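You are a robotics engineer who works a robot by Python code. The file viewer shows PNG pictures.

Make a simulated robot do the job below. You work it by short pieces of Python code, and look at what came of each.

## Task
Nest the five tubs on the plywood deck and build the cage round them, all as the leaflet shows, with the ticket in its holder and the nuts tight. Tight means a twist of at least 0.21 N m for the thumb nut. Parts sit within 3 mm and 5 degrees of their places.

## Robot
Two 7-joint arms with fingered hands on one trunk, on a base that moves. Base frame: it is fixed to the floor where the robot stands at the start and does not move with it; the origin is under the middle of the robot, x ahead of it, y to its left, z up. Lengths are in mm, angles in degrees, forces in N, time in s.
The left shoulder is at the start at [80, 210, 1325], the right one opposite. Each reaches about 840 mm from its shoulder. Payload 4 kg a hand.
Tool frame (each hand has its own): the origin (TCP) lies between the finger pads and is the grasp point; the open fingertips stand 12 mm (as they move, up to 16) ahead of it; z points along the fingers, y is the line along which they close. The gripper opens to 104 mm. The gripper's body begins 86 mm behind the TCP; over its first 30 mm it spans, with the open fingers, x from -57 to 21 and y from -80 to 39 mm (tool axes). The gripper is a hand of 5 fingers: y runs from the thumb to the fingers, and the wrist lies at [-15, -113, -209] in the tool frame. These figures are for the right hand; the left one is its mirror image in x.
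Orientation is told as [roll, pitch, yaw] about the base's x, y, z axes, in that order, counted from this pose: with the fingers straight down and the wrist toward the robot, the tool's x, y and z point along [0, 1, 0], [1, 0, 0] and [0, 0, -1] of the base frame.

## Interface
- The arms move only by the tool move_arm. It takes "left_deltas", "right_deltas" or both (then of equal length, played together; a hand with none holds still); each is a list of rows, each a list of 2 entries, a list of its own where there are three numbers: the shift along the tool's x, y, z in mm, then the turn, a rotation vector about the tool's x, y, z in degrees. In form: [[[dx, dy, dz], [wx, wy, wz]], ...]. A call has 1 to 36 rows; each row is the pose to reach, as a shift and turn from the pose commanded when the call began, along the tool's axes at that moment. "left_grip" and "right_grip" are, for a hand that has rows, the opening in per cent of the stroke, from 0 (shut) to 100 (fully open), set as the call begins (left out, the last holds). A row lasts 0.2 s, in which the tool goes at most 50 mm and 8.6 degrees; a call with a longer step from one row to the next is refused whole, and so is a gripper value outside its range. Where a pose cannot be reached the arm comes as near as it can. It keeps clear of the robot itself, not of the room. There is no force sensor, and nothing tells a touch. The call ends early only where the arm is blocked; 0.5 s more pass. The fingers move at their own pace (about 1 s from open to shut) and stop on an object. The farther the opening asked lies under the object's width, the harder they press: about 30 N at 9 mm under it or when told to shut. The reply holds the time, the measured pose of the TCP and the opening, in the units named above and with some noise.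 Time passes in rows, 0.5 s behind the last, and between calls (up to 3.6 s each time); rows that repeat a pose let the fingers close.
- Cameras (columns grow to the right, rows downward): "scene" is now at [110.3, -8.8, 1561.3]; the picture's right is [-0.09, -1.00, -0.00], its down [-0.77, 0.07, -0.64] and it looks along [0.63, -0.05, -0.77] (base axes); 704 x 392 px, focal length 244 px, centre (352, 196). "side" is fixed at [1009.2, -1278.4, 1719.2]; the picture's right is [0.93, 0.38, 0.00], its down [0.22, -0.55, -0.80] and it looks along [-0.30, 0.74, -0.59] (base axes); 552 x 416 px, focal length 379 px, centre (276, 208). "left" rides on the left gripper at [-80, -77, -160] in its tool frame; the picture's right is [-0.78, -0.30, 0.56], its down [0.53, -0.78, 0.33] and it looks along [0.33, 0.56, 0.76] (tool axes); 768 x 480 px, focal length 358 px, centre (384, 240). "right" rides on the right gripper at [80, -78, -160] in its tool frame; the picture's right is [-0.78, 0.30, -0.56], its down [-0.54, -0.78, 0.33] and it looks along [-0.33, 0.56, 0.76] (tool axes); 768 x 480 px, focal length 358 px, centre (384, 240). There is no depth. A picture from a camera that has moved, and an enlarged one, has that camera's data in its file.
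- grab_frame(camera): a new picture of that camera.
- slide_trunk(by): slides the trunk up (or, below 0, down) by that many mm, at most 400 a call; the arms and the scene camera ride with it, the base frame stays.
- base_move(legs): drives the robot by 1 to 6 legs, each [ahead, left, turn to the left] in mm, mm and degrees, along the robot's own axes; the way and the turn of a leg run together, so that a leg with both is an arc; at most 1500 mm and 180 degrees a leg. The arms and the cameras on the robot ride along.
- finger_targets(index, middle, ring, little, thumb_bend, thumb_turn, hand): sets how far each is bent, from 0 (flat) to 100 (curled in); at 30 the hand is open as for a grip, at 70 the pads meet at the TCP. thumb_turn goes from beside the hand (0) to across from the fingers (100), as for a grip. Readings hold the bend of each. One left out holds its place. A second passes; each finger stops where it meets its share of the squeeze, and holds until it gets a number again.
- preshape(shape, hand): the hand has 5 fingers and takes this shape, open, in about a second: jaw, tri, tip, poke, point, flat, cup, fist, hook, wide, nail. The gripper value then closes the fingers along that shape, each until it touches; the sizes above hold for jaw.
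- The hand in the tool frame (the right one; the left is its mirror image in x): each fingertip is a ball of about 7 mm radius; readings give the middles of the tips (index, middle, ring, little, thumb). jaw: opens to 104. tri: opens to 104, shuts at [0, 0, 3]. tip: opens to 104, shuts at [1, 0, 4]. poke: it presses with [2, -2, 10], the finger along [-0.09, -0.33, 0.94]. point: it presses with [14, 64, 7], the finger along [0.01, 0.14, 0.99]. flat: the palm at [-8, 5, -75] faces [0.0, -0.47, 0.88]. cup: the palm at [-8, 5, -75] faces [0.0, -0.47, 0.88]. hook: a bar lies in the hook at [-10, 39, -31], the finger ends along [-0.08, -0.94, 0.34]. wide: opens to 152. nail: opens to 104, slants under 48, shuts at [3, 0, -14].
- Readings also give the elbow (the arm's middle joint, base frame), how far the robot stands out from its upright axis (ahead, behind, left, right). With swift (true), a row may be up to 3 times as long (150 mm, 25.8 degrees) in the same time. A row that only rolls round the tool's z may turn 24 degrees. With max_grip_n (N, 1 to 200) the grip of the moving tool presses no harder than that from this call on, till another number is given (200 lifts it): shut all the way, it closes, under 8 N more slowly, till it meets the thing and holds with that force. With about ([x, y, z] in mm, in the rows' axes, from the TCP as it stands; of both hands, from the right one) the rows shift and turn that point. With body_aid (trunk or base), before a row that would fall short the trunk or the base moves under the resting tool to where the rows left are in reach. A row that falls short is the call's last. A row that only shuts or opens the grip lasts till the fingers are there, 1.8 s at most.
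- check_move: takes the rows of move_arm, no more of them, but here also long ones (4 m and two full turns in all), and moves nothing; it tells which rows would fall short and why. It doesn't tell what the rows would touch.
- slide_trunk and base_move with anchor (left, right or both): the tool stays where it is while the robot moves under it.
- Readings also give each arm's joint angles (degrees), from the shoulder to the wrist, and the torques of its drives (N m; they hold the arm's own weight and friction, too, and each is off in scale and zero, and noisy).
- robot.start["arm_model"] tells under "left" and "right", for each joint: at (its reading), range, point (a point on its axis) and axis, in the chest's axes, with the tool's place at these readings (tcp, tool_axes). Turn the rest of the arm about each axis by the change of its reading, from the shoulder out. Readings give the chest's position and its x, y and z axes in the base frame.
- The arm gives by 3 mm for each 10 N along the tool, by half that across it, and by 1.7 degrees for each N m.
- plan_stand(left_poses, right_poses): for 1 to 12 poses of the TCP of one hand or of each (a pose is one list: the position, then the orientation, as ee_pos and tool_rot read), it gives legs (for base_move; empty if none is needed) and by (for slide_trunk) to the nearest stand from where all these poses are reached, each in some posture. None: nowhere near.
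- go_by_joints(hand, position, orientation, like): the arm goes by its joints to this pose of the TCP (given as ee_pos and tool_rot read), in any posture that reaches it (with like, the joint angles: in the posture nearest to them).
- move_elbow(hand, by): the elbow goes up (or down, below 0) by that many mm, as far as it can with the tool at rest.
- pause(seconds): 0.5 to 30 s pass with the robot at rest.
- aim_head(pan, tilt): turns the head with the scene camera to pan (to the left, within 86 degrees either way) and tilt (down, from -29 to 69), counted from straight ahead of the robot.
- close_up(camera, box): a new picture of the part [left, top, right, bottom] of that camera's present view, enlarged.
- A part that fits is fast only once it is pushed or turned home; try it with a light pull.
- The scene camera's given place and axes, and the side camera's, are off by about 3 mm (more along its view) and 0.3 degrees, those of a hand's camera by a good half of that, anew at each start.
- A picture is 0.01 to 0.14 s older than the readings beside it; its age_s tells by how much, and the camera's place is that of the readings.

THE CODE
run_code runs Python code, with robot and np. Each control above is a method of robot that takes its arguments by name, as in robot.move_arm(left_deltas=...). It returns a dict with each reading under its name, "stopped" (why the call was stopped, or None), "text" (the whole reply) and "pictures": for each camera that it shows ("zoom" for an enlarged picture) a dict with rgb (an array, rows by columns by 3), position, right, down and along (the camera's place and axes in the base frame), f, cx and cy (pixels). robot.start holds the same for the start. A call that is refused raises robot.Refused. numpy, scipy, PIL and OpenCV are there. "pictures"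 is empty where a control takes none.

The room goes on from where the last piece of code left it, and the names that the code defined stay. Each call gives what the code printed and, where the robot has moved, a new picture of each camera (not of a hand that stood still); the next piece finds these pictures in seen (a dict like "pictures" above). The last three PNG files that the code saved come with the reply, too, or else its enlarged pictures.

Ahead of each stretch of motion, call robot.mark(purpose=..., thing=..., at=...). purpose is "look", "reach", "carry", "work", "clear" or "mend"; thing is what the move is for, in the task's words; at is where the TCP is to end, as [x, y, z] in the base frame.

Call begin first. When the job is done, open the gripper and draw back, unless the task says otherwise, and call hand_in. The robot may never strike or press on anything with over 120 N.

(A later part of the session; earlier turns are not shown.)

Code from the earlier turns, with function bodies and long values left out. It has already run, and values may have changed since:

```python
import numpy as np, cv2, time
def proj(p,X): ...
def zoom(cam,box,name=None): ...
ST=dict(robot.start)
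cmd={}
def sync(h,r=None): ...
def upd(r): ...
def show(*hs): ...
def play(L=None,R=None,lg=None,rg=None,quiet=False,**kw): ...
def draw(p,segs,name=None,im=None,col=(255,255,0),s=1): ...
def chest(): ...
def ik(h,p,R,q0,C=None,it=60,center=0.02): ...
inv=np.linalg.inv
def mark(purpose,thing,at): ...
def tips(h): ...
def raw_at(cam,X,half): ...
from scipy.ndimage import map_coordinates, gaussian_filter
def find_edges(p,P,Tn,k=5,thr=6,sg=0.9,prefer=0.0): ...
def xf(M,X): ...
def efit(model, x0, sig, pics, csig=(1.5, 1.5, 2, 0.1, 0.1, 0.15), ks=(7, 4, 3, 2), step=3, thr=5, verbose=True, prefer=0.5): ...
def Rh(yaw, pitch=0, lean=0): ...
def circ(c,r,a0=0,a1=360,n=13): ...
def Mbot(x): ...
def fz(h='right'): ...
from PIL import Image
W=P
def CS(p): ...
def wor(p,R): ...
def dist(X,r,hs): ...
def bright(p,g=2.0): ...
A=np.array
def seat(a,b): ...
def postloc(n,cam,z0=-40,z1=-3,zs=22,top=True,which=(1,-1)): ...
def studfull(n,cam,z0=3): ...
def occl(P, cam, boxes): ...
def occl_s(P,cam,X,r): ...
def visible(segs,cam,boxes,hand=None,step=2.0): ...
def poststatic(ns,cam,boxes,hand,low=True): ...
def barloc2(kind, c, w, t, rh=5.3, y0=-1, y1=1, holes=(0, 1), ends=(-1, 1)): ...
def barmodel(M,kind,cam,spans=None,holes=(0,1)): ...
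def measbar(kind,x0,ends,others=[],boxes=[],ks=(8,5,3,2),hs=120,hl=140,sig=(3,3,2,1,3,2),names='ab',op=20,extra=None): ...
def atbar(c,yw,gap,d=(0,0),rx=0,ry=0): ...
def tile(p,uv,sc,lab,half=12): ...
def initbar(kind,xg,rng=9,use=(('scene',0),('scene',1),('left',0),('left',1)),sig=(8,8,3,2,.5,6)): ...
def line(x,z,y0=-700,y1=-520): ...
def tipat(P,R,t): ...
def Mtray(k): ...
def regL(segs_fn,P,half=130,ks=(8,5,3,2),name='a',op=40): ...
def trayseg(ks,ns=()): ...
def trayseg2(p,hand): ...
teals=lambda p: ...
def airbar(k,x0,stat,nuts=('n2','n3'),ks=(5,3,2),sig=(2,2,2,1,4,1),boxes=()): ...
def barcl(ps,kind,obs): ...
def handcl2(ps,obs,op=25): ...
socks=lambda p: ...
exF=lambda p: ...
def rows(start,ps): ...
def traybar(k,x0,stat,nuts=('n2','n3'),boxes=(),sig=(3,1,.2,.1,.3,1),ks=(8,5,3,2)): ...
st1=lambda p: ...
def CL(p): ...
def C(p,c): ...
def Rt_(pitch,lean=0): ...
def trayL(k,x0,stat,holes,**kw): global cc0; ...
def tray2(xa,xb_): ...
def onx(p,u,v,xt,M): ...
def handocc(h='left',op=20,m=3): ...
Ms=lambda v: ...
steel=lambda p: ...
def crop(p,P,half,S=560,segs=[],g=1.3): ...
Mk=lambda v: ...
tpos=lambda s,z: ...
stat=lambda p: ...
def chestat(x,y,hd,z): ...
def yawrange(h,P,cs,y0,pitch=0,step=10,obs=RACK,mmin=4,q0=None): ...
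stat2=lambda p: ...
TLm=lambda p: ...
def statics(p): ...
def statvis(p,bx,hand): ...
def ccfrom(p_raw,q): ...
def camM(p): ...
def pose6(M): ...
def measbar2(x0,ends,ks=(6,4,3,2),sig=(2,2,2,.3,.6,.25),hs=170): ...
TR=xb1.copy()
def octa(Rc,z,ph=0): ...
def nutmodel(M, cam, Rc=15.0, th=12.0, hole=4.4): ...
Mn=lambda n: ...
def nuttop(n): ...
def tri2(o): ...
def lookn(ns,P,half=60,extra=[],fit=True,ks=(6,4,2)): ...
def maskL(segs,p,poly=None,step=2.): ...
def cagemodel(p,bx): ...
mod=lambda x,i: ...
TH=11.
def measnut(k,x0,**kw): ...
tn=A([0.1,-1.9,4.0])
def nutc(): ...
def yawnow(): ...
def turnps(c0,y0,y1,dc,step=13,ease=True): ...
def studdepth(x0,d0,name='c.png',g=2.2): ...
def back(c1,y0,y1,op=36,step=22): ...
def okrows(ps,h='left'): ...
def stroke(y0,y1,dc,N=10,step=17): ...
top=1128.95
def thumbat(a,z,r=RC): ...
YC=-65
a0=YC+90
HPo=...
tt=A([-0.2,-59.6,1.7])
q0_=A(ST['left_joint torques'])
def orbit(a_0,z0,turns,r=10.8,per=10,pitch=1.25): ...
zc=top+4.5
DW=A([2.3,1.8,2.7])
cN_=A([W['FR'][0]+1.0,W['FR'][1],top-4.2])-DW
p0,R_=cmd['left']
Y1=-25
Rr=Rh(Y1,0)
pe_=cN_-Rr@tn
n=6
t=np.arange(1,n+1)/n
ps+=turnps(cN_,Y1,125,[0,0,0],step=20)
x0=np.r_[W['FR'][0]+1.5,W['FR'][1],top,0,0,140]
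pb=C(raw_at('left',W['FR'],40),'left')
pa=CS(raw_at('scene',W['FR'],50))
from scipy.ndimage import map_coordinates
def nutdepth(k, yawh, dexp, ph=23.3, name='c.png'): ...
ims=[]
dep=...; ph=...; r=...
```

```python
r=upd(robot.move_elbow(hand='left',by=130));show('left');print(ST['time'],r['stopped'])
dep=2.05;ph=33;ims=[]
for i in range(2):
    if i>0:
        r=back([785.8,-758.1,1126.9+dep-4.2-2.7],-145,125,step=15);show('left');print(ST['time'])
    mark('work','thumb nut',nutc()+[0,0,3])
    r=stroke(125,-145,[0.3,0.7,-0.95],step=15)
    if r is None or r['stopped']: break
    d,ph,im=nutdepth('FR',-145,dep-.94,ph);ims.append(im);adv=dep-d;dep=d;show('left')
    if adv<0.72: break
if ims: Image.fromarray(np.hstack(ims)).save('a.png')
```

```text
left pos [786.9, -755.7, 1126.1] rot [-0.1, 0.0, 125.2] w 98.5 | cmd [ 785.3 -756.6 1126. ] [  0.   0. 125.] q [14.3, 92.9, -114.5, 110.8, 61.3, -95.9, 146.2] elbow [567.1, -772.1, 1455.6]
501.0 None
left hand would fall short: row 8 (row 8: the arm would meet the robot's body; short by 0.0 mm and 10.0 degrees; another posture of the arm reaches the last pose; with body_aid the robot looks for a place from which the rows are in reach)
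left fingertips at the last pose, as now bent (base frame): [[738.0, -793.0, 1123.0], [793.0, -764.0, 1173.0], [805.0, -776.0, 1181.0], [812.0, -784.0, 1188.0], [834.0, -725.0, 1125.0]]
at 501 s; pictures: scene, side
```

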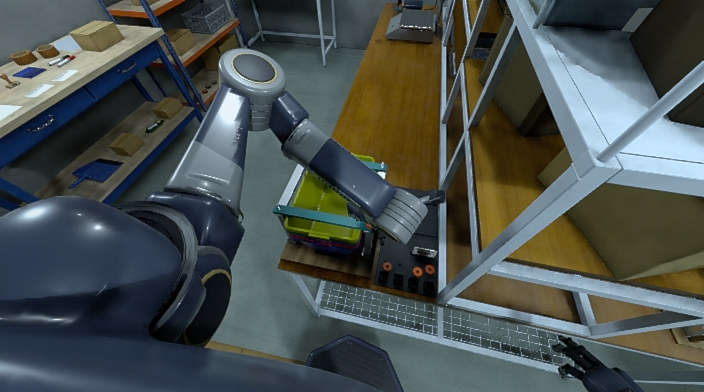

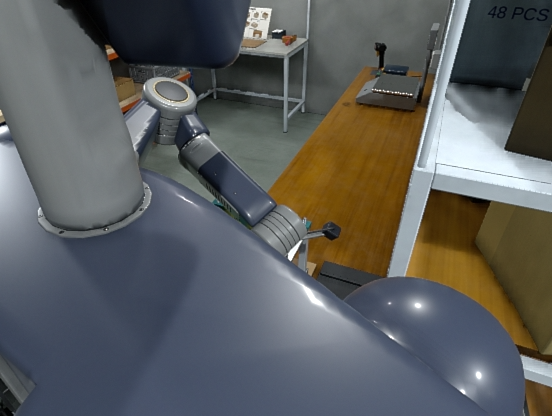

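```python
print(ST['chest position'],ST['trunk travel left (down, up)'],ST["left joints allow a turn about the tool's z of"])
c0=nutc()
for step in(6,8,11,13,15,17,20):
    for ye in(-145,-30):
        ps=turnps(c0,125,ye,[0.3,0.7,-0.95],step=step)
        if len(ps)>36: continue
        t_=robot.check_move(left_deltas=rows(cmd['left'],ps))['text'];print(step,ye,t_.split('\n')[0][:170])
q=A(ST['left_joint angles'])
for p_,R_ in turnps(c0,125,-145,[0,0,0],step=15):
    q,ep,er,mg,pts=ik('left',p_,R_,q,chest(),it=14,center=.02);print(q.round(),pts[3].round(),pts[5].round())
```

```text
[818.0, -1169.7, 1434.9] [-808.0, 32.0] [90.0, -40.0]
6 -30 left hand would fall short: row 16 (row 16: the arm would meet the robot's body; short by 0.0 mm and 6.0 degrees; another posture of the arm reaches the last pose; with b
8 -145 left hand would fall short: row 12 (row 12: the arm would meet the robot's body; short by 0.0 mm and 4.0 degrees; another posture of the arm reaches the last pose; with b
8 -30 left hand would fall short: row 13 (row 13: the arm would meet the robot's body; short by 0.0 mm and 8.0 degrees; another posture of the arm reaches the last pose; with b
11 -145 left hand would fall short: row 9 (row 9: the arm would meet the robot's body; short by 0.0 mm and 5.0 degrees; another posture of the arm reaches the last pose; with bod
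11 -30 left hand would fall short: row 9 (row 9: the arm would meet the robot's body; short by 0.0 mm and 5.0 degrees; another posture of the arm reaches the last pose; with bod
13 -145 left hand would fall short: row 8 (row 8: the arm would meet the robot's body; short by 0.0 mm and 9.0 degrees; another posture of the arm reaches the last pose; with bod
13 -30 left hand would fall short: row 8 (row 8: the arm would meet the robot's body; short by 0.0 mm and 9.0 degrees; another posture of the arm reaches the last pose; with bod
15 -145 left hand would fall short: row 7 (row 7: the arm would meet the robot's body; short by 0.0 mm and 10.0 degrees; another posture of the arm reaches the last pose; with bo
15 -30 every row is in reach
17 -145 left hand would fall short: row 6 (row 6: the arm would meet the robot's body; short by 0.0 mm and 6.0 degrees; another posture of the arm reaches the last pose; with bod
17 -30 left hand would fall short: row 7 (row 7: the arm would meet the robot's body; short by 0.0 mm and 15.0 degrees; another posture of the arm reaches the last pose; with bo
20 -145 left hand would fall short: row 6 (row 6: the arm would meet the robot's body; short by 1.0 mm and 18.0 degrees; another posture of the arm reaches the last pose; with bo
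20 -30 left hand would fall short: row 6 (row 6: the arm would meet the robot's body; short by 1.0 mm and 18.0 degrees; another posture of the arm reaches the last pose; with bo
[  17.   92. -115.  114.   55.  -93.  139.] [ 566. -763. 1455.] [ 822. -865. 1335.]
[  23.   92. -116.  118.   46.  -86.  127.] [ 537. -771. 1456.] [ 793. -871. 1335.]
[  30.   92. -117.  122.   39.  -76.  113.] [ 502. -783. 1456.] [ 764. -869. 1335.]
[  38.   92. -118.  123.   34.  -64.   98.] [ 468. -801. 1457.] [ 736. -859. 1335.]
[  44.   94. -119.  122.   35.  -50.   81.] [ 442. -819. 1465.] [ 712. -843. 1335.]
[  46.   98. -121.  120.   42.  -34.   63.] [ 433. -830. 1487.] [ 693. -821. 1335.]
[  42.  107. -128.  115.   57.  -14.   44.] [ 458. -827. 1536.] [ 680. -795. 1335.]
[  29.  119. -146.  110.   46.   10.   54.] [ 530. -819. 1594.] [ 674. -766. 1335.]
[  29.  117. -144.  103.   17.   22.   70.] [ 528. -815. 1586.] [ 676. -737. 1335.]
[  28.  114. -142.   97.    3.   34.   72.] [ 527. -807. 1572.] [ 685. -709. 1335.]
[  28.  110. -136.   90.  -11.   46.   72.] [ 523. -798. 1550.] [ 701. -685. 1335.]
[  27.  105. -130.   84.  -22.   58.   69.] [ 523. -788. 1524.] [ 723. -665. 1335.]
[  25.  100. -125.   79.  -31.   69.   64.] [ 531. -779. 1500.] [ 749. -652. 1335.]
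[  22.   97. -121.   75.  -39.   79.   58.] [ 546. -771. 1481.] [ 777. -646. 1335.]
[  18.   94. -118.   72.  -46.   87.   50.] [ 563. -765. 1467.] [ 807. -647. 1335.]
[  14.   93. -116.   71.  -52.   94.   41.] [ 582. -761. 1461.] [ 834. -656. 1335.]
[  11.   93. -115.   71.  -58.   98.   32.] [ 599. -759. 1459.] [ 859. -672. 1335.]
[   8.   93. -116.   74.  -64.  100.   23.] [ 613. -759. 1461.] [ 879. -694. 1335.]
[   7.   94. -116.   75.  -67.  101.   18.] [ 619. -759. 1463.] [ 886. -706. 1335.]
at 501 s; pictures: scene, side
```

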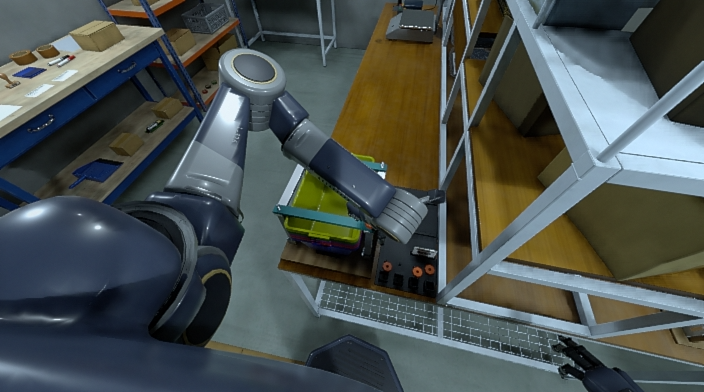

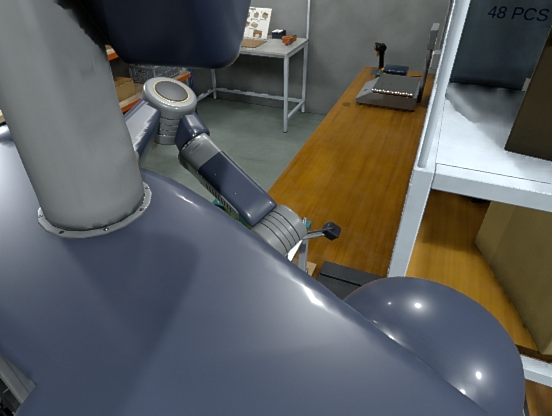

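```python
import re
def teststroke(k,y0,y1,dz,step=15,ret=False):
    c=A([*W[k][:2],1122.+dz])-DW;yn=yawnow();pre=[]
    for s in(.34,.67,1):
        R=Rh(yn+(y0-yn)*s,0);pre.append((nutc()+(c-nutc())*s-R@tn,R))
    st=turnps(c,y0,y1,[0,0,0],step=step,ease=False);ps=pre+st
    if ret: ps+=turnps(c,y1,y0,[0,0,0],step=24,ease=False)
    t_=robot.check_move(left_deltas=rows(cmd['left'],ps[:36]))['text']
    if t_.startswith('every'): return 'ok'
    m=re.search(r'row (\d+): ([^;]*);',t_);i=int(m.group(1))-1
    return ('pre' if i<3 else 'y%d'%round(y0+(y1-y0)*(i-2)/len(st)) if i<3+len(st) else 'ret%d'%(i-2-len(st)))+':'+m.group(2)[-22:]
for dz in(0,20,40,60,80,100):
    print(dz,'FR',teststroke('FR',125,-145,dz,ret=True),teststroke('FR',150,-165,dz),'| NR',teststroke('NR',150,-165,dz),teststroke('NR',180,-165,dz),'| FL',teststroke('FL',160,-90,dz),teststroke('FL',185,-90,dz),'| NL',teststroke('NL',170,-90,dz),teststroke('NL',200,-90,dz))
```

```text
0 FR y35: meet the robot's body y30: meet the robot's body | NR y75: meet the robot's body y75: meet the robot's body | FL y-46:(1 is at the shoulder) y-47:(1 is at the shoulder) | NL y-32:(1 is at the shoulder) y-32:(1 is at the shoulder)
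20 FR y35: meet the robot's body y30: meet the robot's body | NR y90: meet the robot's body y75: meet the robot's body | FL y-46:(1 is at the shoulder) y-47:(1 is at the shoulder) | NL y-32:(1 is at the shoulder) y-32:(1 is at the shoulder)
40 FR ok ok | NR y75: meet the robot's body y75: meet the robot's body | FL y-46:(1 is at the shoulder) y-47:(1 is at the shoulder) | NL y-32:(1 is at the shoulder) y-32:(1 is at the shoulder)
60 FR ok ok | NR y75: meet the robot's body y-135:(1 is at the shoulder) | FL y-46:(1 is at the shoulder) y-47:(1 is at the shoulder) | NL y-32:(1 is at the shoulder) y-32:(1 is at the shoulder)
80 FR ret7: meet the robot's body ok | NR y-135:(1 is at the shoulder) y-135:(1 is at the shoulder) | FL y-46:(1 is at the shoulder) y-47:(1 is at the shoulder) | NL y-32:(1 is at the shoulder) y-32:(1 is at the shoulder)
100 FR ok ok | NR y-120: meet the robot's body y-120: meet the robot's body | FL y-46:(1 is at the shoulder) y-47:(1 is at the shoulder) | NL y-32:(1 is at the shoulder) y-32:(1 is at the shoulder)
at 501 s; pictures: scene, side
```

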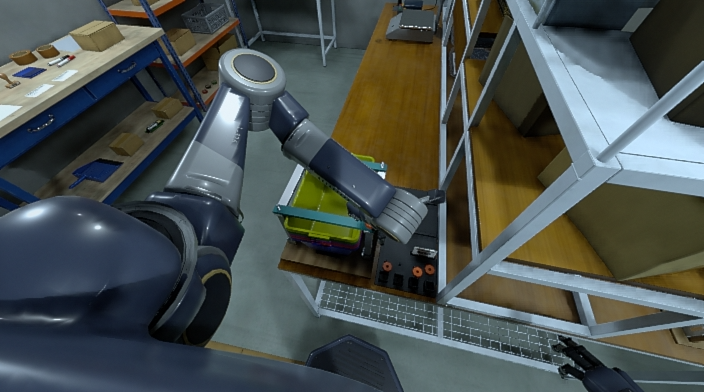

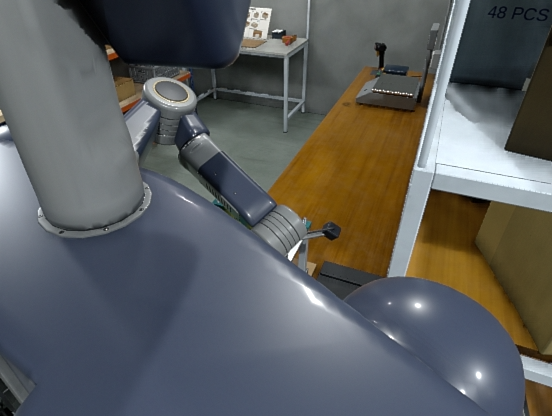

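```python
for dz in(85,95,105):
    print(dz,'FR',teststroke('FR',150,-165,dz,step=17,ret=True),teststroke('FR',125,-145,dz,ret=True),'| NR',teststroke('NR',170,-100,dz,ret=True),teststroke('NR',200,-115,dz,step=17,ret=True),'| FL',teststroke('FL',200,-25,dz,ret=True),'| NL',teststroke('NL',215,-10,dz,ret=True))
print(tips('right').round())
```

```text
85 FR ret8: meet the robot's body ret7: meet the robot's body | NR ret7: meet the robot's body ret8: meet the robot's body | FL pre:(1 is at the shoulder) | NL ok
95 FR ret8: meet the robot's body ret8: meet the robot's body | NR ret7: meet the robot's body ret8: meet the robot's body | FL pre:(1 is at the shoulder) | NL ok
105 FR ok ret7: meet the robot's body | NR y65: meet the robot's body pre: meet the robot's body | FL pre:(1 is at the shoulder) | NL ok
[[ 1260.  -973.   995.]
 [ 1253.  -927.  1000.]
 [ 1261.  -908.  1018.]
 [ 1306.  -991.  1073.]
 [ 1292. -1025.   997.]]
at 501 s; pictures: scene, side
```

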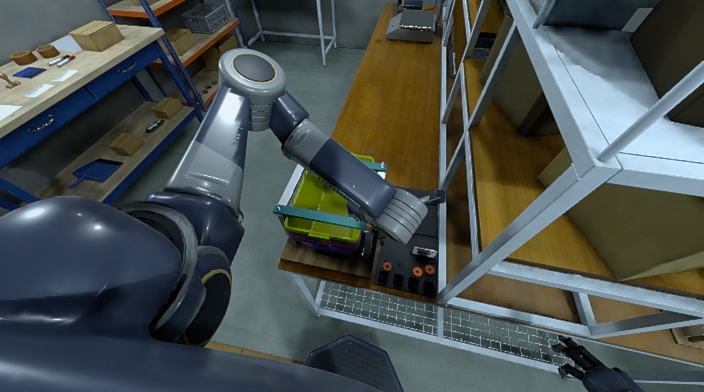

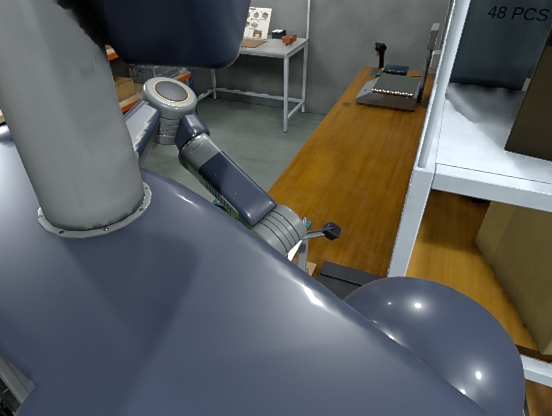

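```python
def testret(k,y0,y1,dz,step):
    c=A([*W[k][:2],1122.+dz])-DW;yn=yawnow();pre=[]
    for s in(.5,1):
        R=Rh(yn+(y0-yn)*s,0);pre.append((nutc()+(c-nutc())*s-R@tn,R))
    rt=turnps(c,y1,y0,[0,0,0],step=step,ease=False);ns=34-len(rt)
    st=turnps(c,y0,y1,[0,0,0],step=abs(y1-y0)/ns+1e-6,ease=False);ps=pre+st+rt
    t_=robot.check_move(left_deltas=rows(cmd['left'],ps[:36]))['text']
    if t_.startswith('every'): return 'ok'
    m=re.search(r'row (\d+): ([^;]*);',t_);i=int(m.group(1))-1
    return ('pre' if i<2 else 's%d'%round(y0+(y1-y0)*(i-1)/len(st)) if i<2+len(st) else 'r%d'%round(y1+(y0-y1)*(i-1-len(st))/len(rt)))
for dz in(40,50,60,70,80,90,100,120,140):
    print(dz,'FR',[testret('FR',125,-145,dz,s) for s in(13,15,18,22)],[teststroke('FR',125,-145,dz,s) for s in(10,13,17)],'NR',[testret('NR',170,-100,dz,s) for s in(13,15,18,22)],[teststroke('NR',170,-100,dz,s)[:4] for s in(10,13,17)])
```

```text
40 FR ['ok', 'ok', 'ok', 'ok'] ['ok', 'ok', 'ok'] NR ['ok', 's69', 's85', 'ok'] ['ok', 'ok', 'y69:']
50 FR ['ok', 'ok', 'ok', 'ok'] ['ok', 'ok', 'ok'] NR ['s66', 'ok', 'ok', 'ok'] ['ok', 'ok', 'ok']
60 FR ['r22', 'ok', 'ok', 'r21'] ['ok', 'ok', 'ok'] NR ['ok', 'ok', 'ok', 'ok'] ['ok', 'ok', 'ok']
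70 FR ['r22', 'r20', 'ok', 'r21'] ['ok', 'ok', 'ok'] NR ['r67', 'ok', 'ok', 'r66'] ['ok', 'ok', 'ok']
80 FR ['ok', 'r20', 'ok', 'r21'] ['ok', 'ok', 'ok'] NR ['r67', 'r65', 'r62', 'r66'] ['ok', 'ok', 'ok']
90 FR ['ok', 'r20', 'ok', 'ok'] ['ok', 'ok', 'ok'] NR ['r54', 'r50', 'r62', 'r66'] ['ok', 'ok', 'ok']
100 FR ['ok', 'r20', 'ok', 'ok'] ['ok', 'ok', 'ok'] NR ['s66', 's69', 's71', 'r66'] ['ok', 'ok', 'y69:']
120 FR ['ok', 'ok', 'ok', 'ok'] ['ok', 'ok', 'ok'] NR ['s-100', 's-100', 's-100', 's-100'] ['y-10', 'y-10', 'y-10']
140 FR ['ok', 'ok', 'ok', 'ok'] ['ok', 'ok', 'ok'] NR ['pre', 'pre', 'pre', 'pre'] ['pre:', 'pre:', 'pre:']
at 501 s; pictures: scene, side
```

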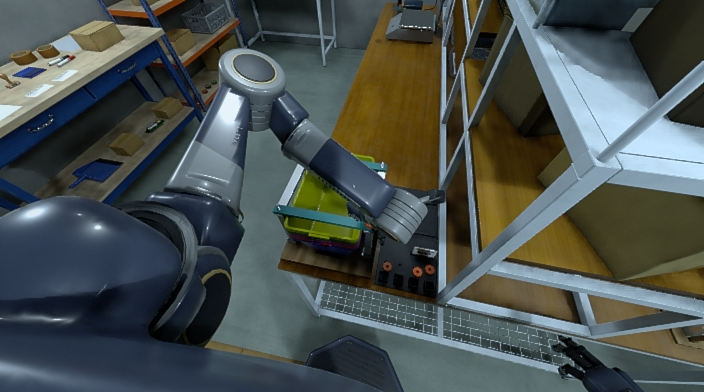

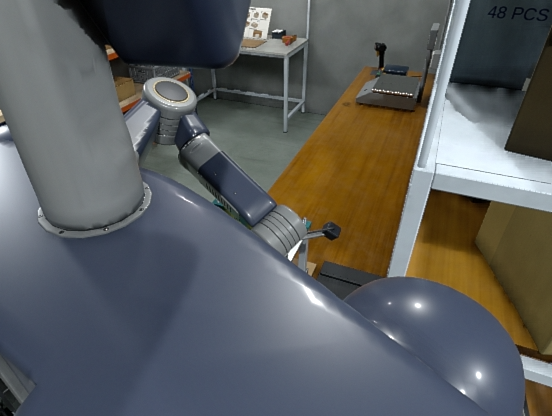

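```python
mark('work','thumb nut',cmd['left'][0])
r=upd(robot.slide_trunk(by=-52,anchor='left'));print(r['stopped'],ST['chest position'],ST['time']);sync('right');show();print(fz('left'))
x0=np.r_[W['FR'][0],W['FR'][1],top,0,0,158]
xn,pics=measnut('FR',x0,poly=HPo)
```

```text
None [816.1, -1170.4, 1384.7] 502.5
left pos [785.2, -757.2, 1126.1] rot [0.0, 0.0, 125.1] w 98.5 | cmd [ 785.3 -756.6 1126. ] [  0.   0. 125.] q [16.3, 99.3, -107.1, 113.4, 68.6, -99.6, 142.8] elbow [555.5, -775.9, 1438.1]
right pos [1280.9, -995.3, 948.6] rot [-9.5, 0.2, 120.5] w 46.0 | cmd [1280.9 -995.3  948.6] [ -9.5   0.2 120.5] q [108.8, 90.7, -144.1, 98.5, 160.8, -19.5, -124.1] elbow [1280.3, -1294.2, 1399.5]
 tq [-0.64, 10.44, 2.74, 0.52, -0.49, -0.69, 0.01] defl [-0.1, -0.6, 0.0]
n [274, 194] of [325, 311] med px 0.15 cam [[-0.24, -1.54, 0.14, -0.12, 0.19, -0.19], [1.29, -0.59, -0.6, 0.01, 0.02, 0.11]]
n [276, 203] of [328, 302] med px 0.12 cam [[-0.28, -0.33, -0.29, -0.06, 0.06, -0.03], [0.1, -0.03, -0.4, -0.0, 0.0, 0.03]]
bottom - stud top [1.34, 0.26, -8.71] axis [0.2, 0.4] yaw 153.1 sd [0.28, 0.2, 0.44, 1.21, 0.91, 1.84]
true tcp - cmd [2.4 3.  3.2] tips in nut [[54.0, -29.4, -1.8], [-51.0, 26.7, -0.6]]
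at 503 s; pictures: scene, right, side, a.png, b.png
```

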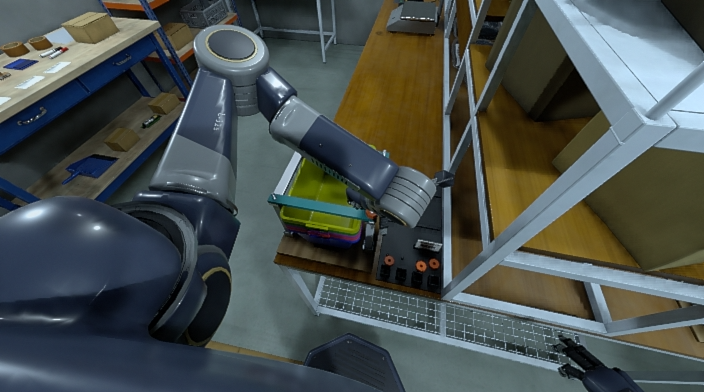

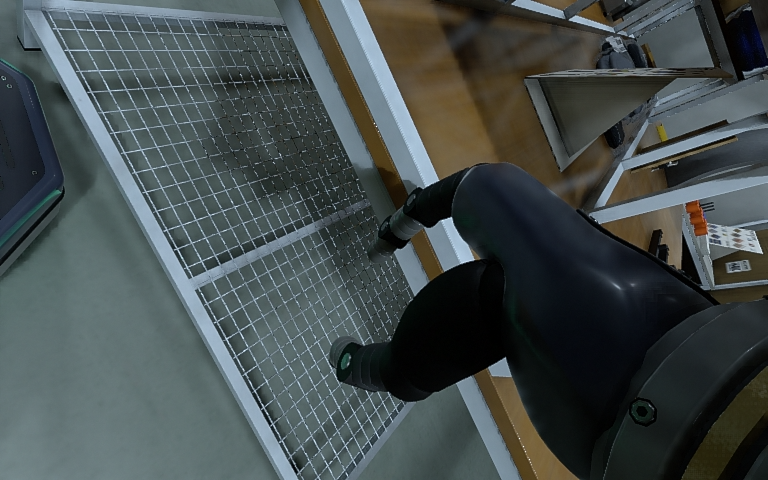

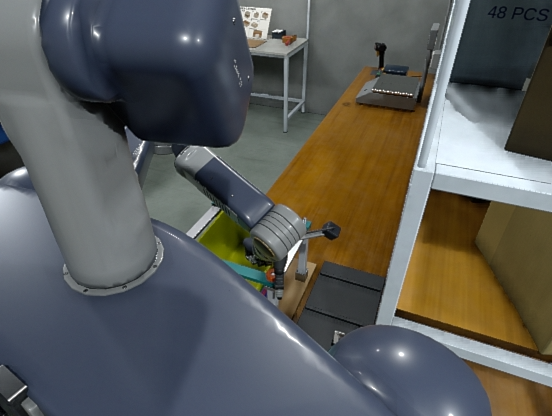

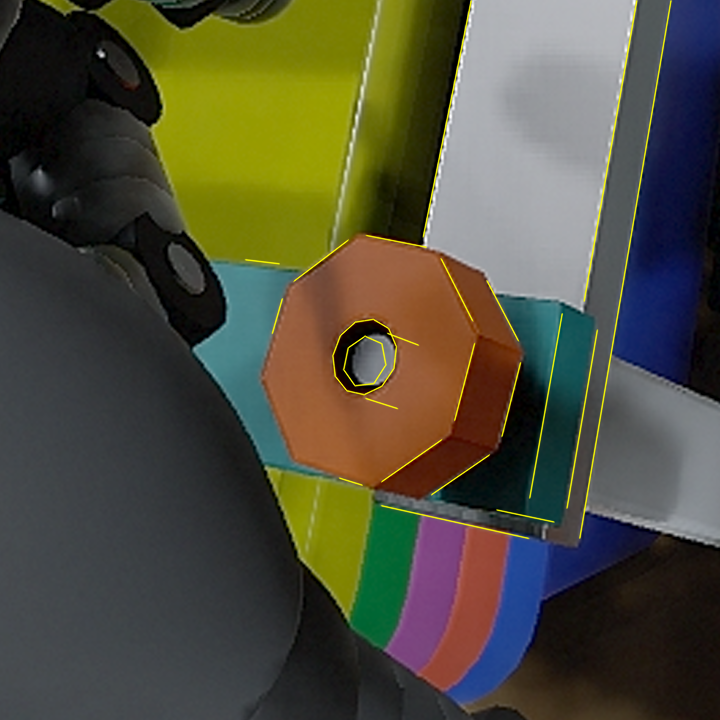

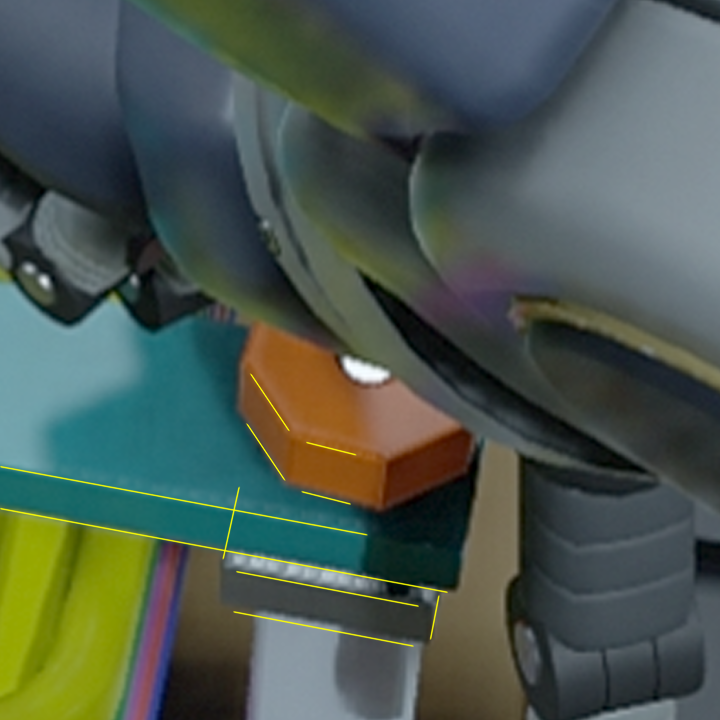

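```python
sd_=zoom('side',[245,250,305,295]);draw(bright(sd_,1.4),[],'b.png',s=1.5)
dep=2.05;ph=28;ims=[]
cmd_=cmd['left']
for i in range(2):
    if i>0:
        r=back([786.2,-758.4,1126.9+dep-4.4-2.9],-145,125,step=18);show('left');print(ST['time'])
        if r['stopped']: break
    mark('work','thumb nut',nutc()+[0,0,3])
    r=stroke(125,-145,[0.2,0.5,-0.95],step=16)
    if r is None or r['stopped']: break
    d,ph,im=nutdepth('FR',-145,dep-.94,ph);ims.append(im);adv=dep-d;dep=d;show('left')
    if adv<0.72: break
if ims: Image.fromarray(np.hstack(ims)).save('a.png')
```

```text
depth 1.67 phase 11.6 fit 0.38 pos [ 785.3 -749.3 1128.9] tips [0.6, 14.5, 4.3] [0.1, -21.8, 3.2] q7tq -0.07 t 511.7
left pos [786.0, -759.6, 1125.6] rot [0.2, -0.2, -145.2] w 22.3 | cmd [ 784.9 -758.7 1125.1] [   0.    0. -145.] q [10.0, 95.9, -106.8, 77.9, 112.4, -109.0, -159.1] elbow [587.4, -770.6, 1416.2]
at 512 s; pictures: scene, left, side, b.png, a.png
```

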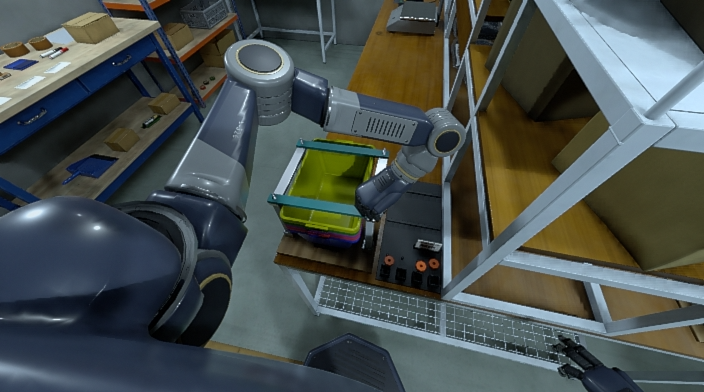

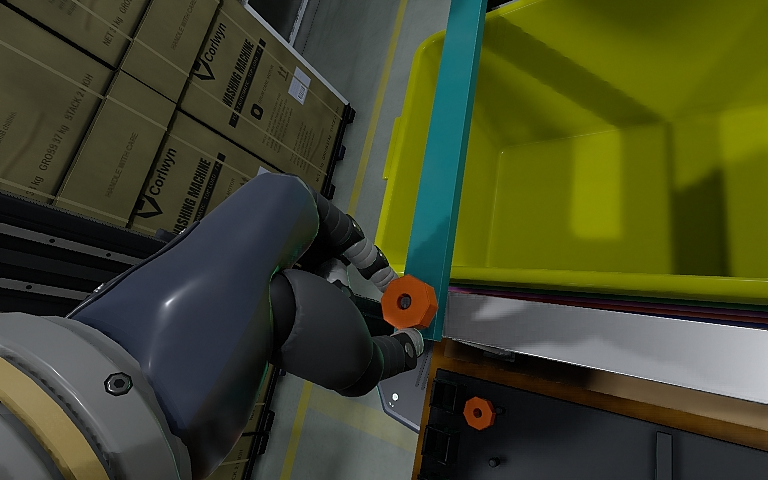

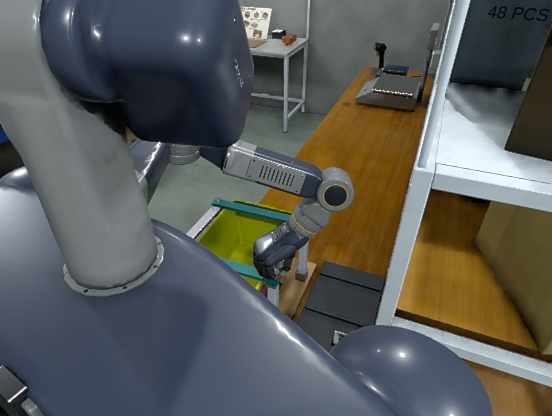

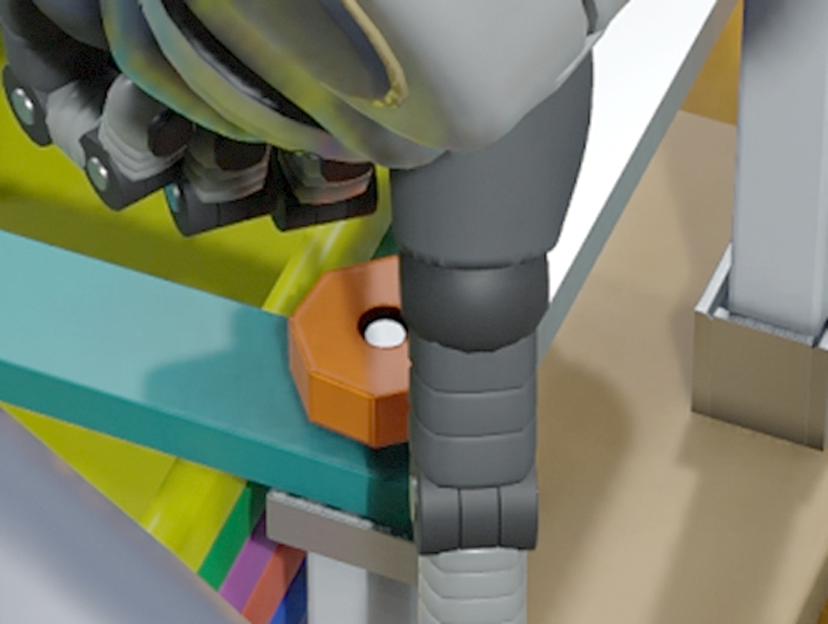

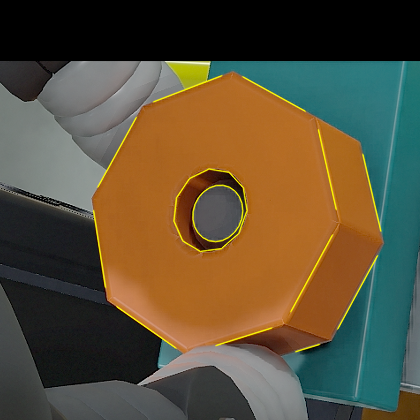

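```python
print(fz('left'),ST['left_fingertips'],ST['left_bend'],ST['chest position'],ST['chest axes'][2])
pa=CS(raw_at('scene',[680,-670,1060],190));draw(bright(pa,1.2),statics(pa)+barmodel(Mbot(TR),'t',pa),'a.png',s=1.8)
ps_=C(raw_at('side',[720,-670,1060],150),'side');draw(ps_,statics(ps_)+barmodel(Mbot(TR),'t',ps_),'b.png',s=1.8)
pb=C(robot.grab_frame(camera='left')['pictures']['left'],'left');draw(bright(pb,1.3),statics(pb)+barmodel(Mbot(TR),'t',pb),'c.png',s=1.7)
```

```text
tq [-0.52, 12.62, 2.65, -0.13, 0.0, -0.88, -0.07] defl [1.1, -0.9, 0.5] [[0.6, 14.5, 4.3], [8.3, -2.9, -55.9], [25.0, -5.0, -63.3], [37.1, -6.2, -68.6], [0.1, -21.8, 3.2]] [63.0, 99.0, 100.0, 100.0, 59.0, 100.0] [816.2, -1170.4, 1384.8] [0.0119, 0.0088, 0.9999]
at 512 s; pictures: a.png, b.png, c.png
```

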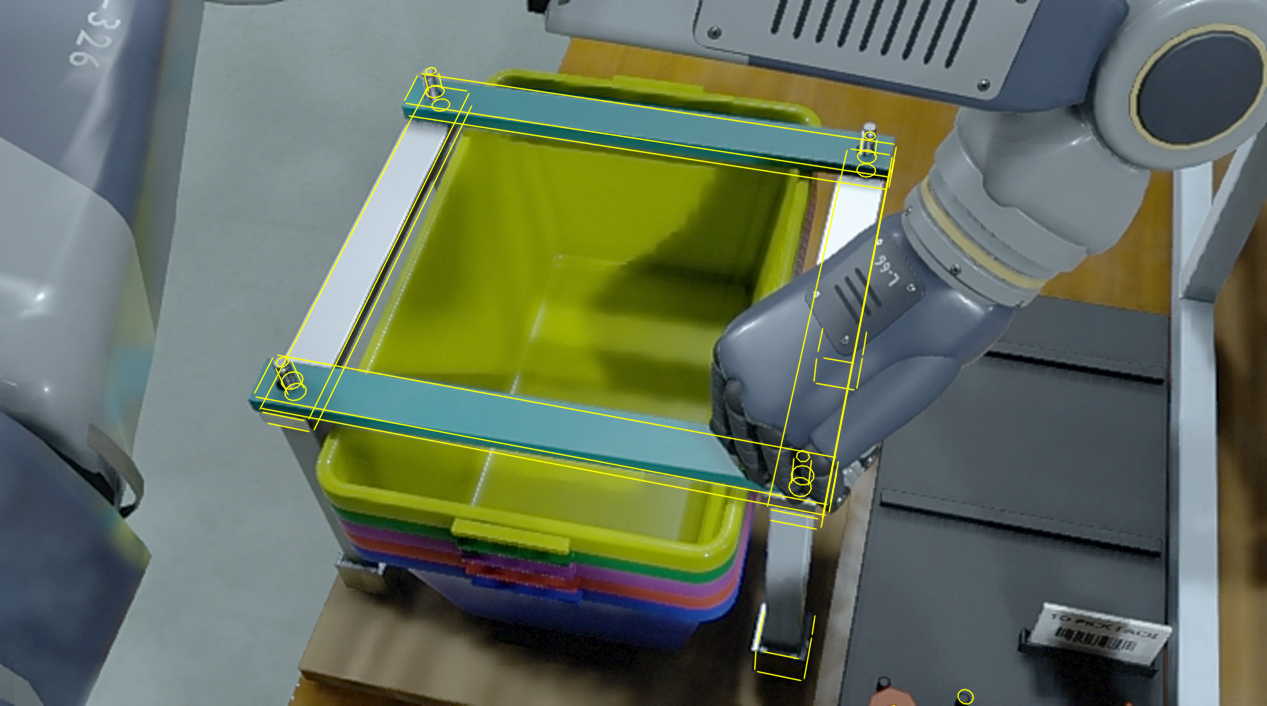

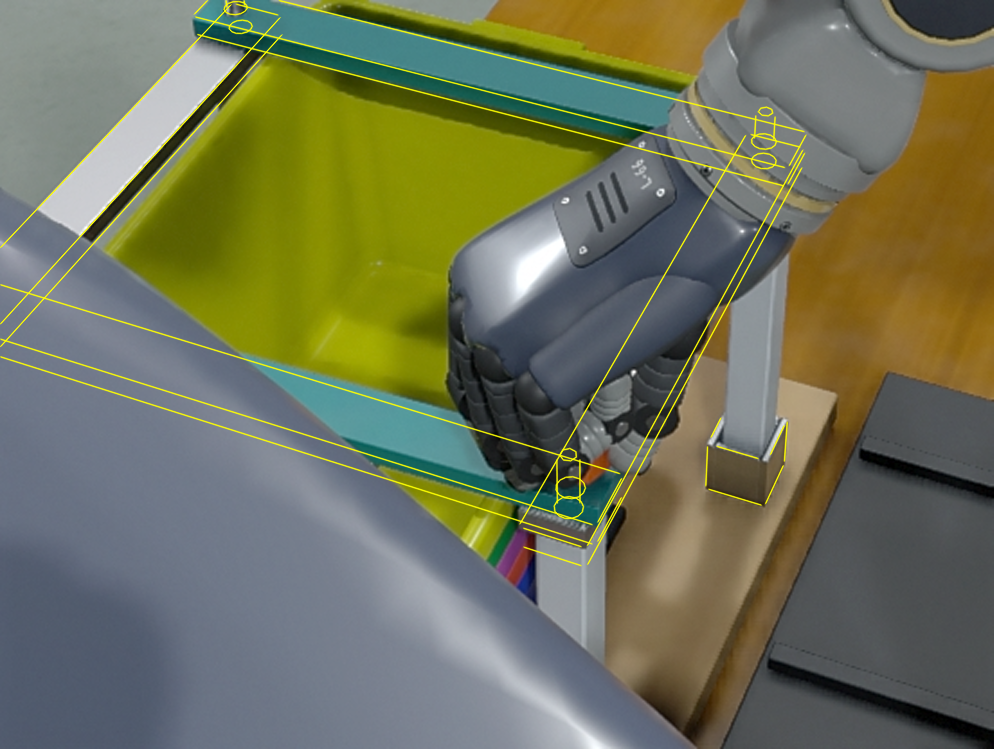

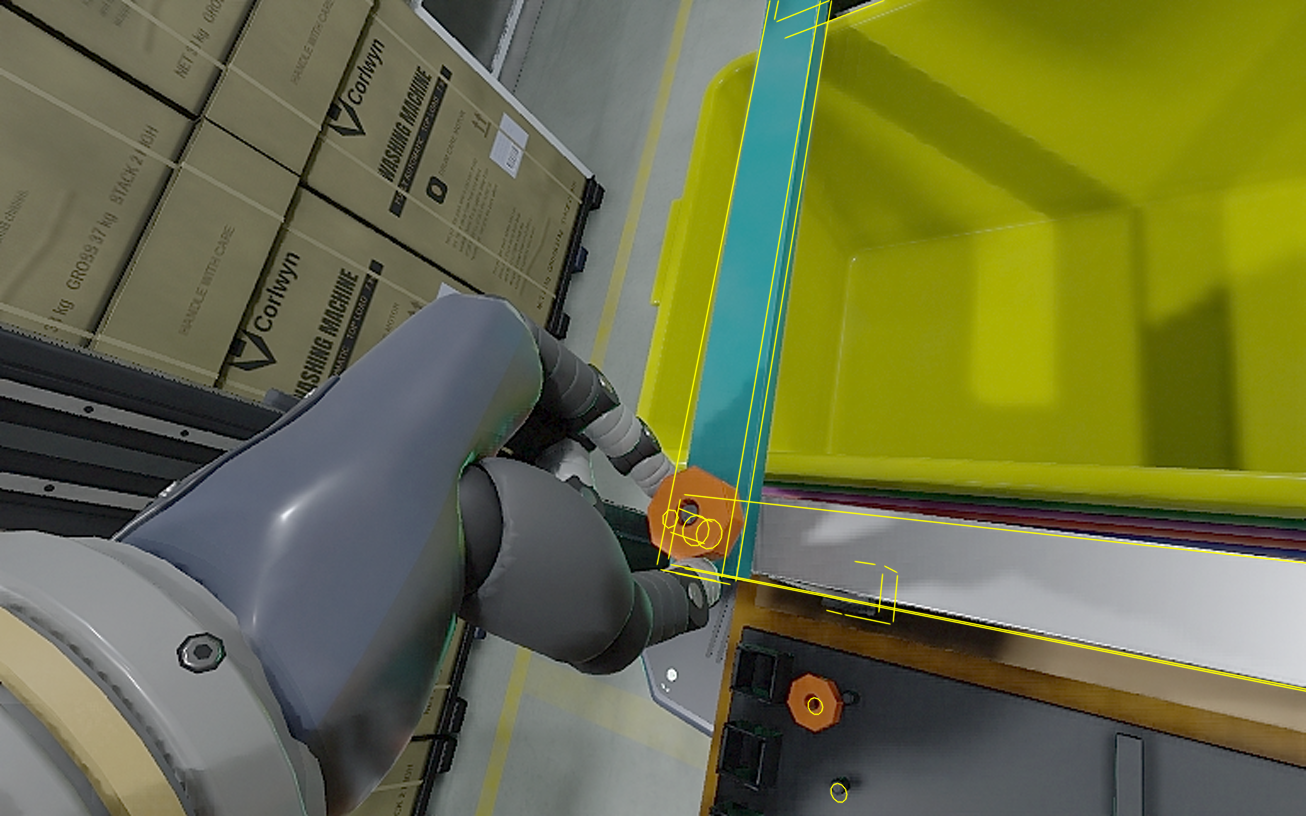

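```python
mark('mend','thumb nut',nutc()+[0,0,4])
r=back([786.3,-758.0,1126.9+1.67-4.6-2.9],-145,-55,op=48,step=18);show('left');print(ST['time'])
pa=CS(raw_at('scene',[680,-670,1060],190));draw(bright(pa,1.2),statics(pa)+barmodel(Mbot(TR),'t',pa),'c.png',s=1.8)
ps_=C(raw_at('side',W['FR'],25),'side');draw(bright(ps_,1.4),[],'b.png',s=1.5)
pb=C(raw_at('left',W['FR'],45),'left');draw(bright(pb,1.3),barmodel(Mbot(TR),'t',pb)+studfull('FR',pb,30),'a.png',s=1.4)
```

```text
left pos [787.3, -758.7, 1125.0] rot [0.1, -0.1, -54.8] w 49.9 | cmd [ 787.3 -759.6 1125.1] [  0.   0. -55.] q [35.4, 95.2, -104.3, 85.2, 134.7, -76.3, -96.3] elbow [460.7, -808.0, 1412.6]
514.6
at 515 s; pictures: scene, left, side, c.png, b.png, a.png
```

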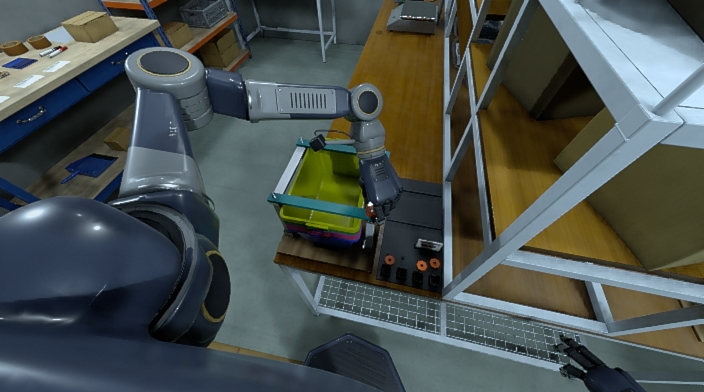

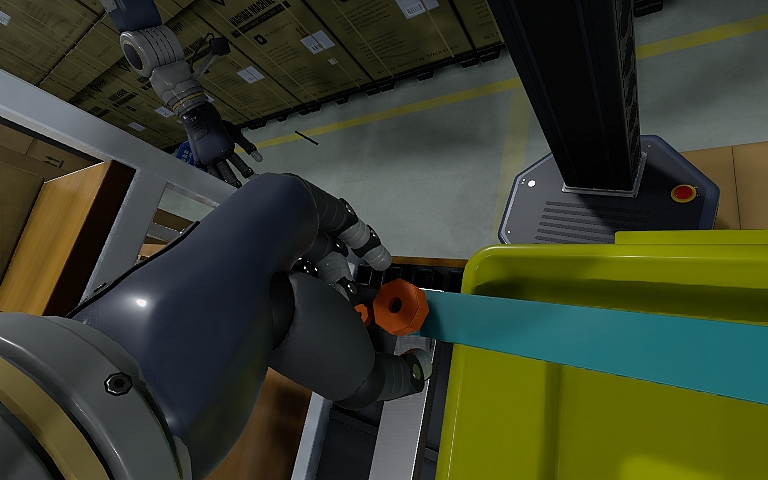

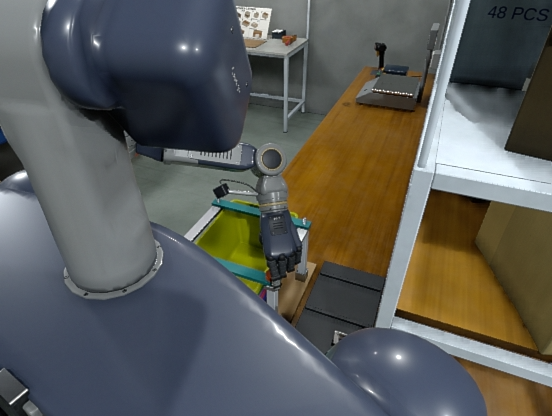

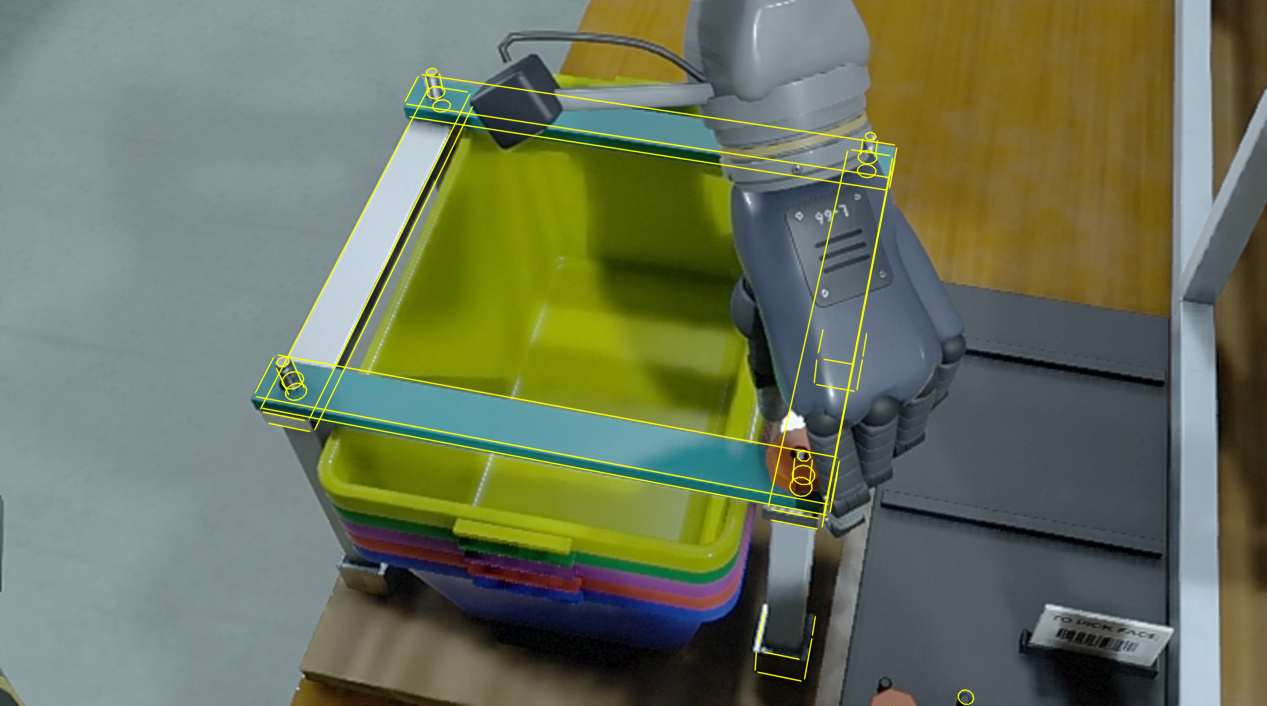

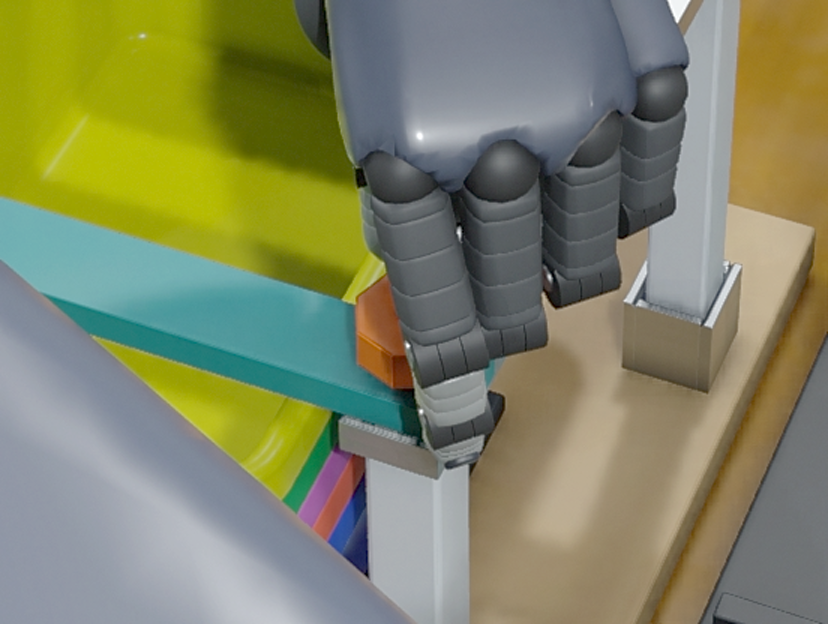

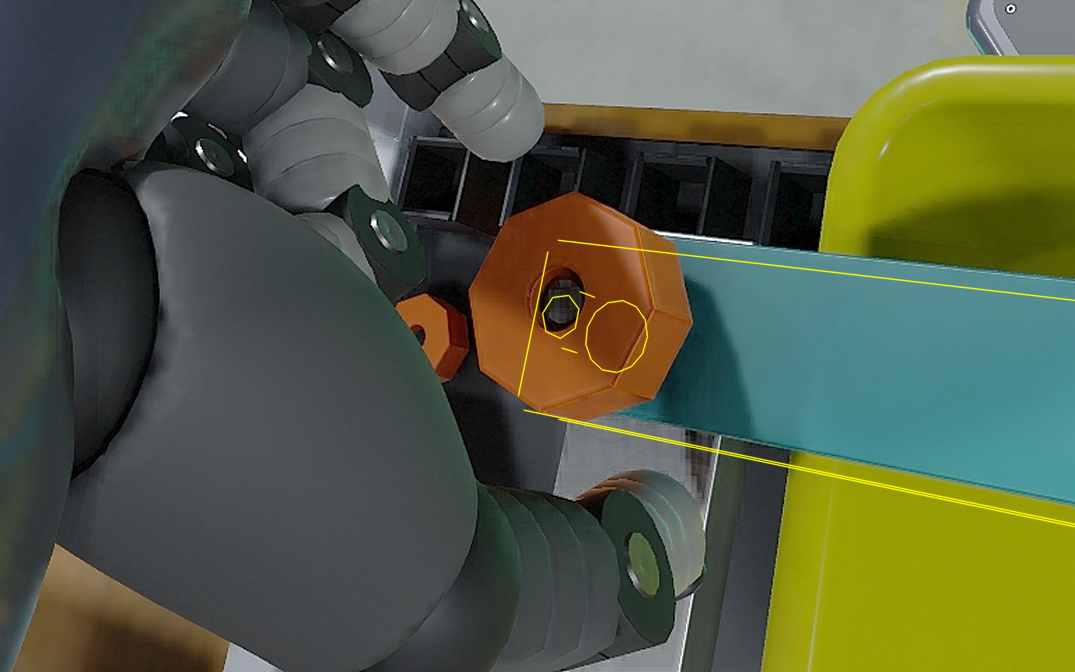

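```python
HPm=A([(-50,312),(75,306),(160,258),(245,170),(302,168),(328,192),(368,220),(393,250),(392,272),(365,268),(362,290),(364,312),(378,350),(400,350),(420,345),(435,355),(432,385),(385,402),(370,412),(330,400),(275,372),(243,424),(208,530),(-50,530)],np.float32)
xn,pics=measnut('FR',np.r_[W['FR'][0],W['FR'][1],1128.6,0,0,-145+11.6],poly=HPm,scene=True)
print(ST['left_fingertips'])
```

```text
n [271, 243] of [356, 349] med px 0.35 cam [[-0.01, 1.8, 1.87, -0.22, -0.07, 0.15], [1.39, -0.36, -0.49, 0.01, 0.02, 0.09]]
n [244, 245] of [356, 343] med px 0.30 cam [[0.19, -0.18, 0.39, -0.07, -0.03, 0.05], [0.14, 0.0, -0.46, -0.0, 0.0, 0.06]]
bottom - stud top [-0.15, 0.17, -9.34] axis [0.2, -0.1] yaw -132.3 sd [0.26, 0.13, 0.28, 0.9, 1.12, 1.74]
true tcp - cmd [3.1 1.2 1.7] tips in nut [[6.9, 35.1, -5.5], [-7.9, -28.6, -4.6]]
[[-0.3, 32.3, 3.8], [8.9, -4.5, -46.7], [24.7, -6.6, -55.3], [36.1, -7.5, -62.2], [0.3, -33.1, 2.6]]
at 515 s; pictures: a.png, b.png
```

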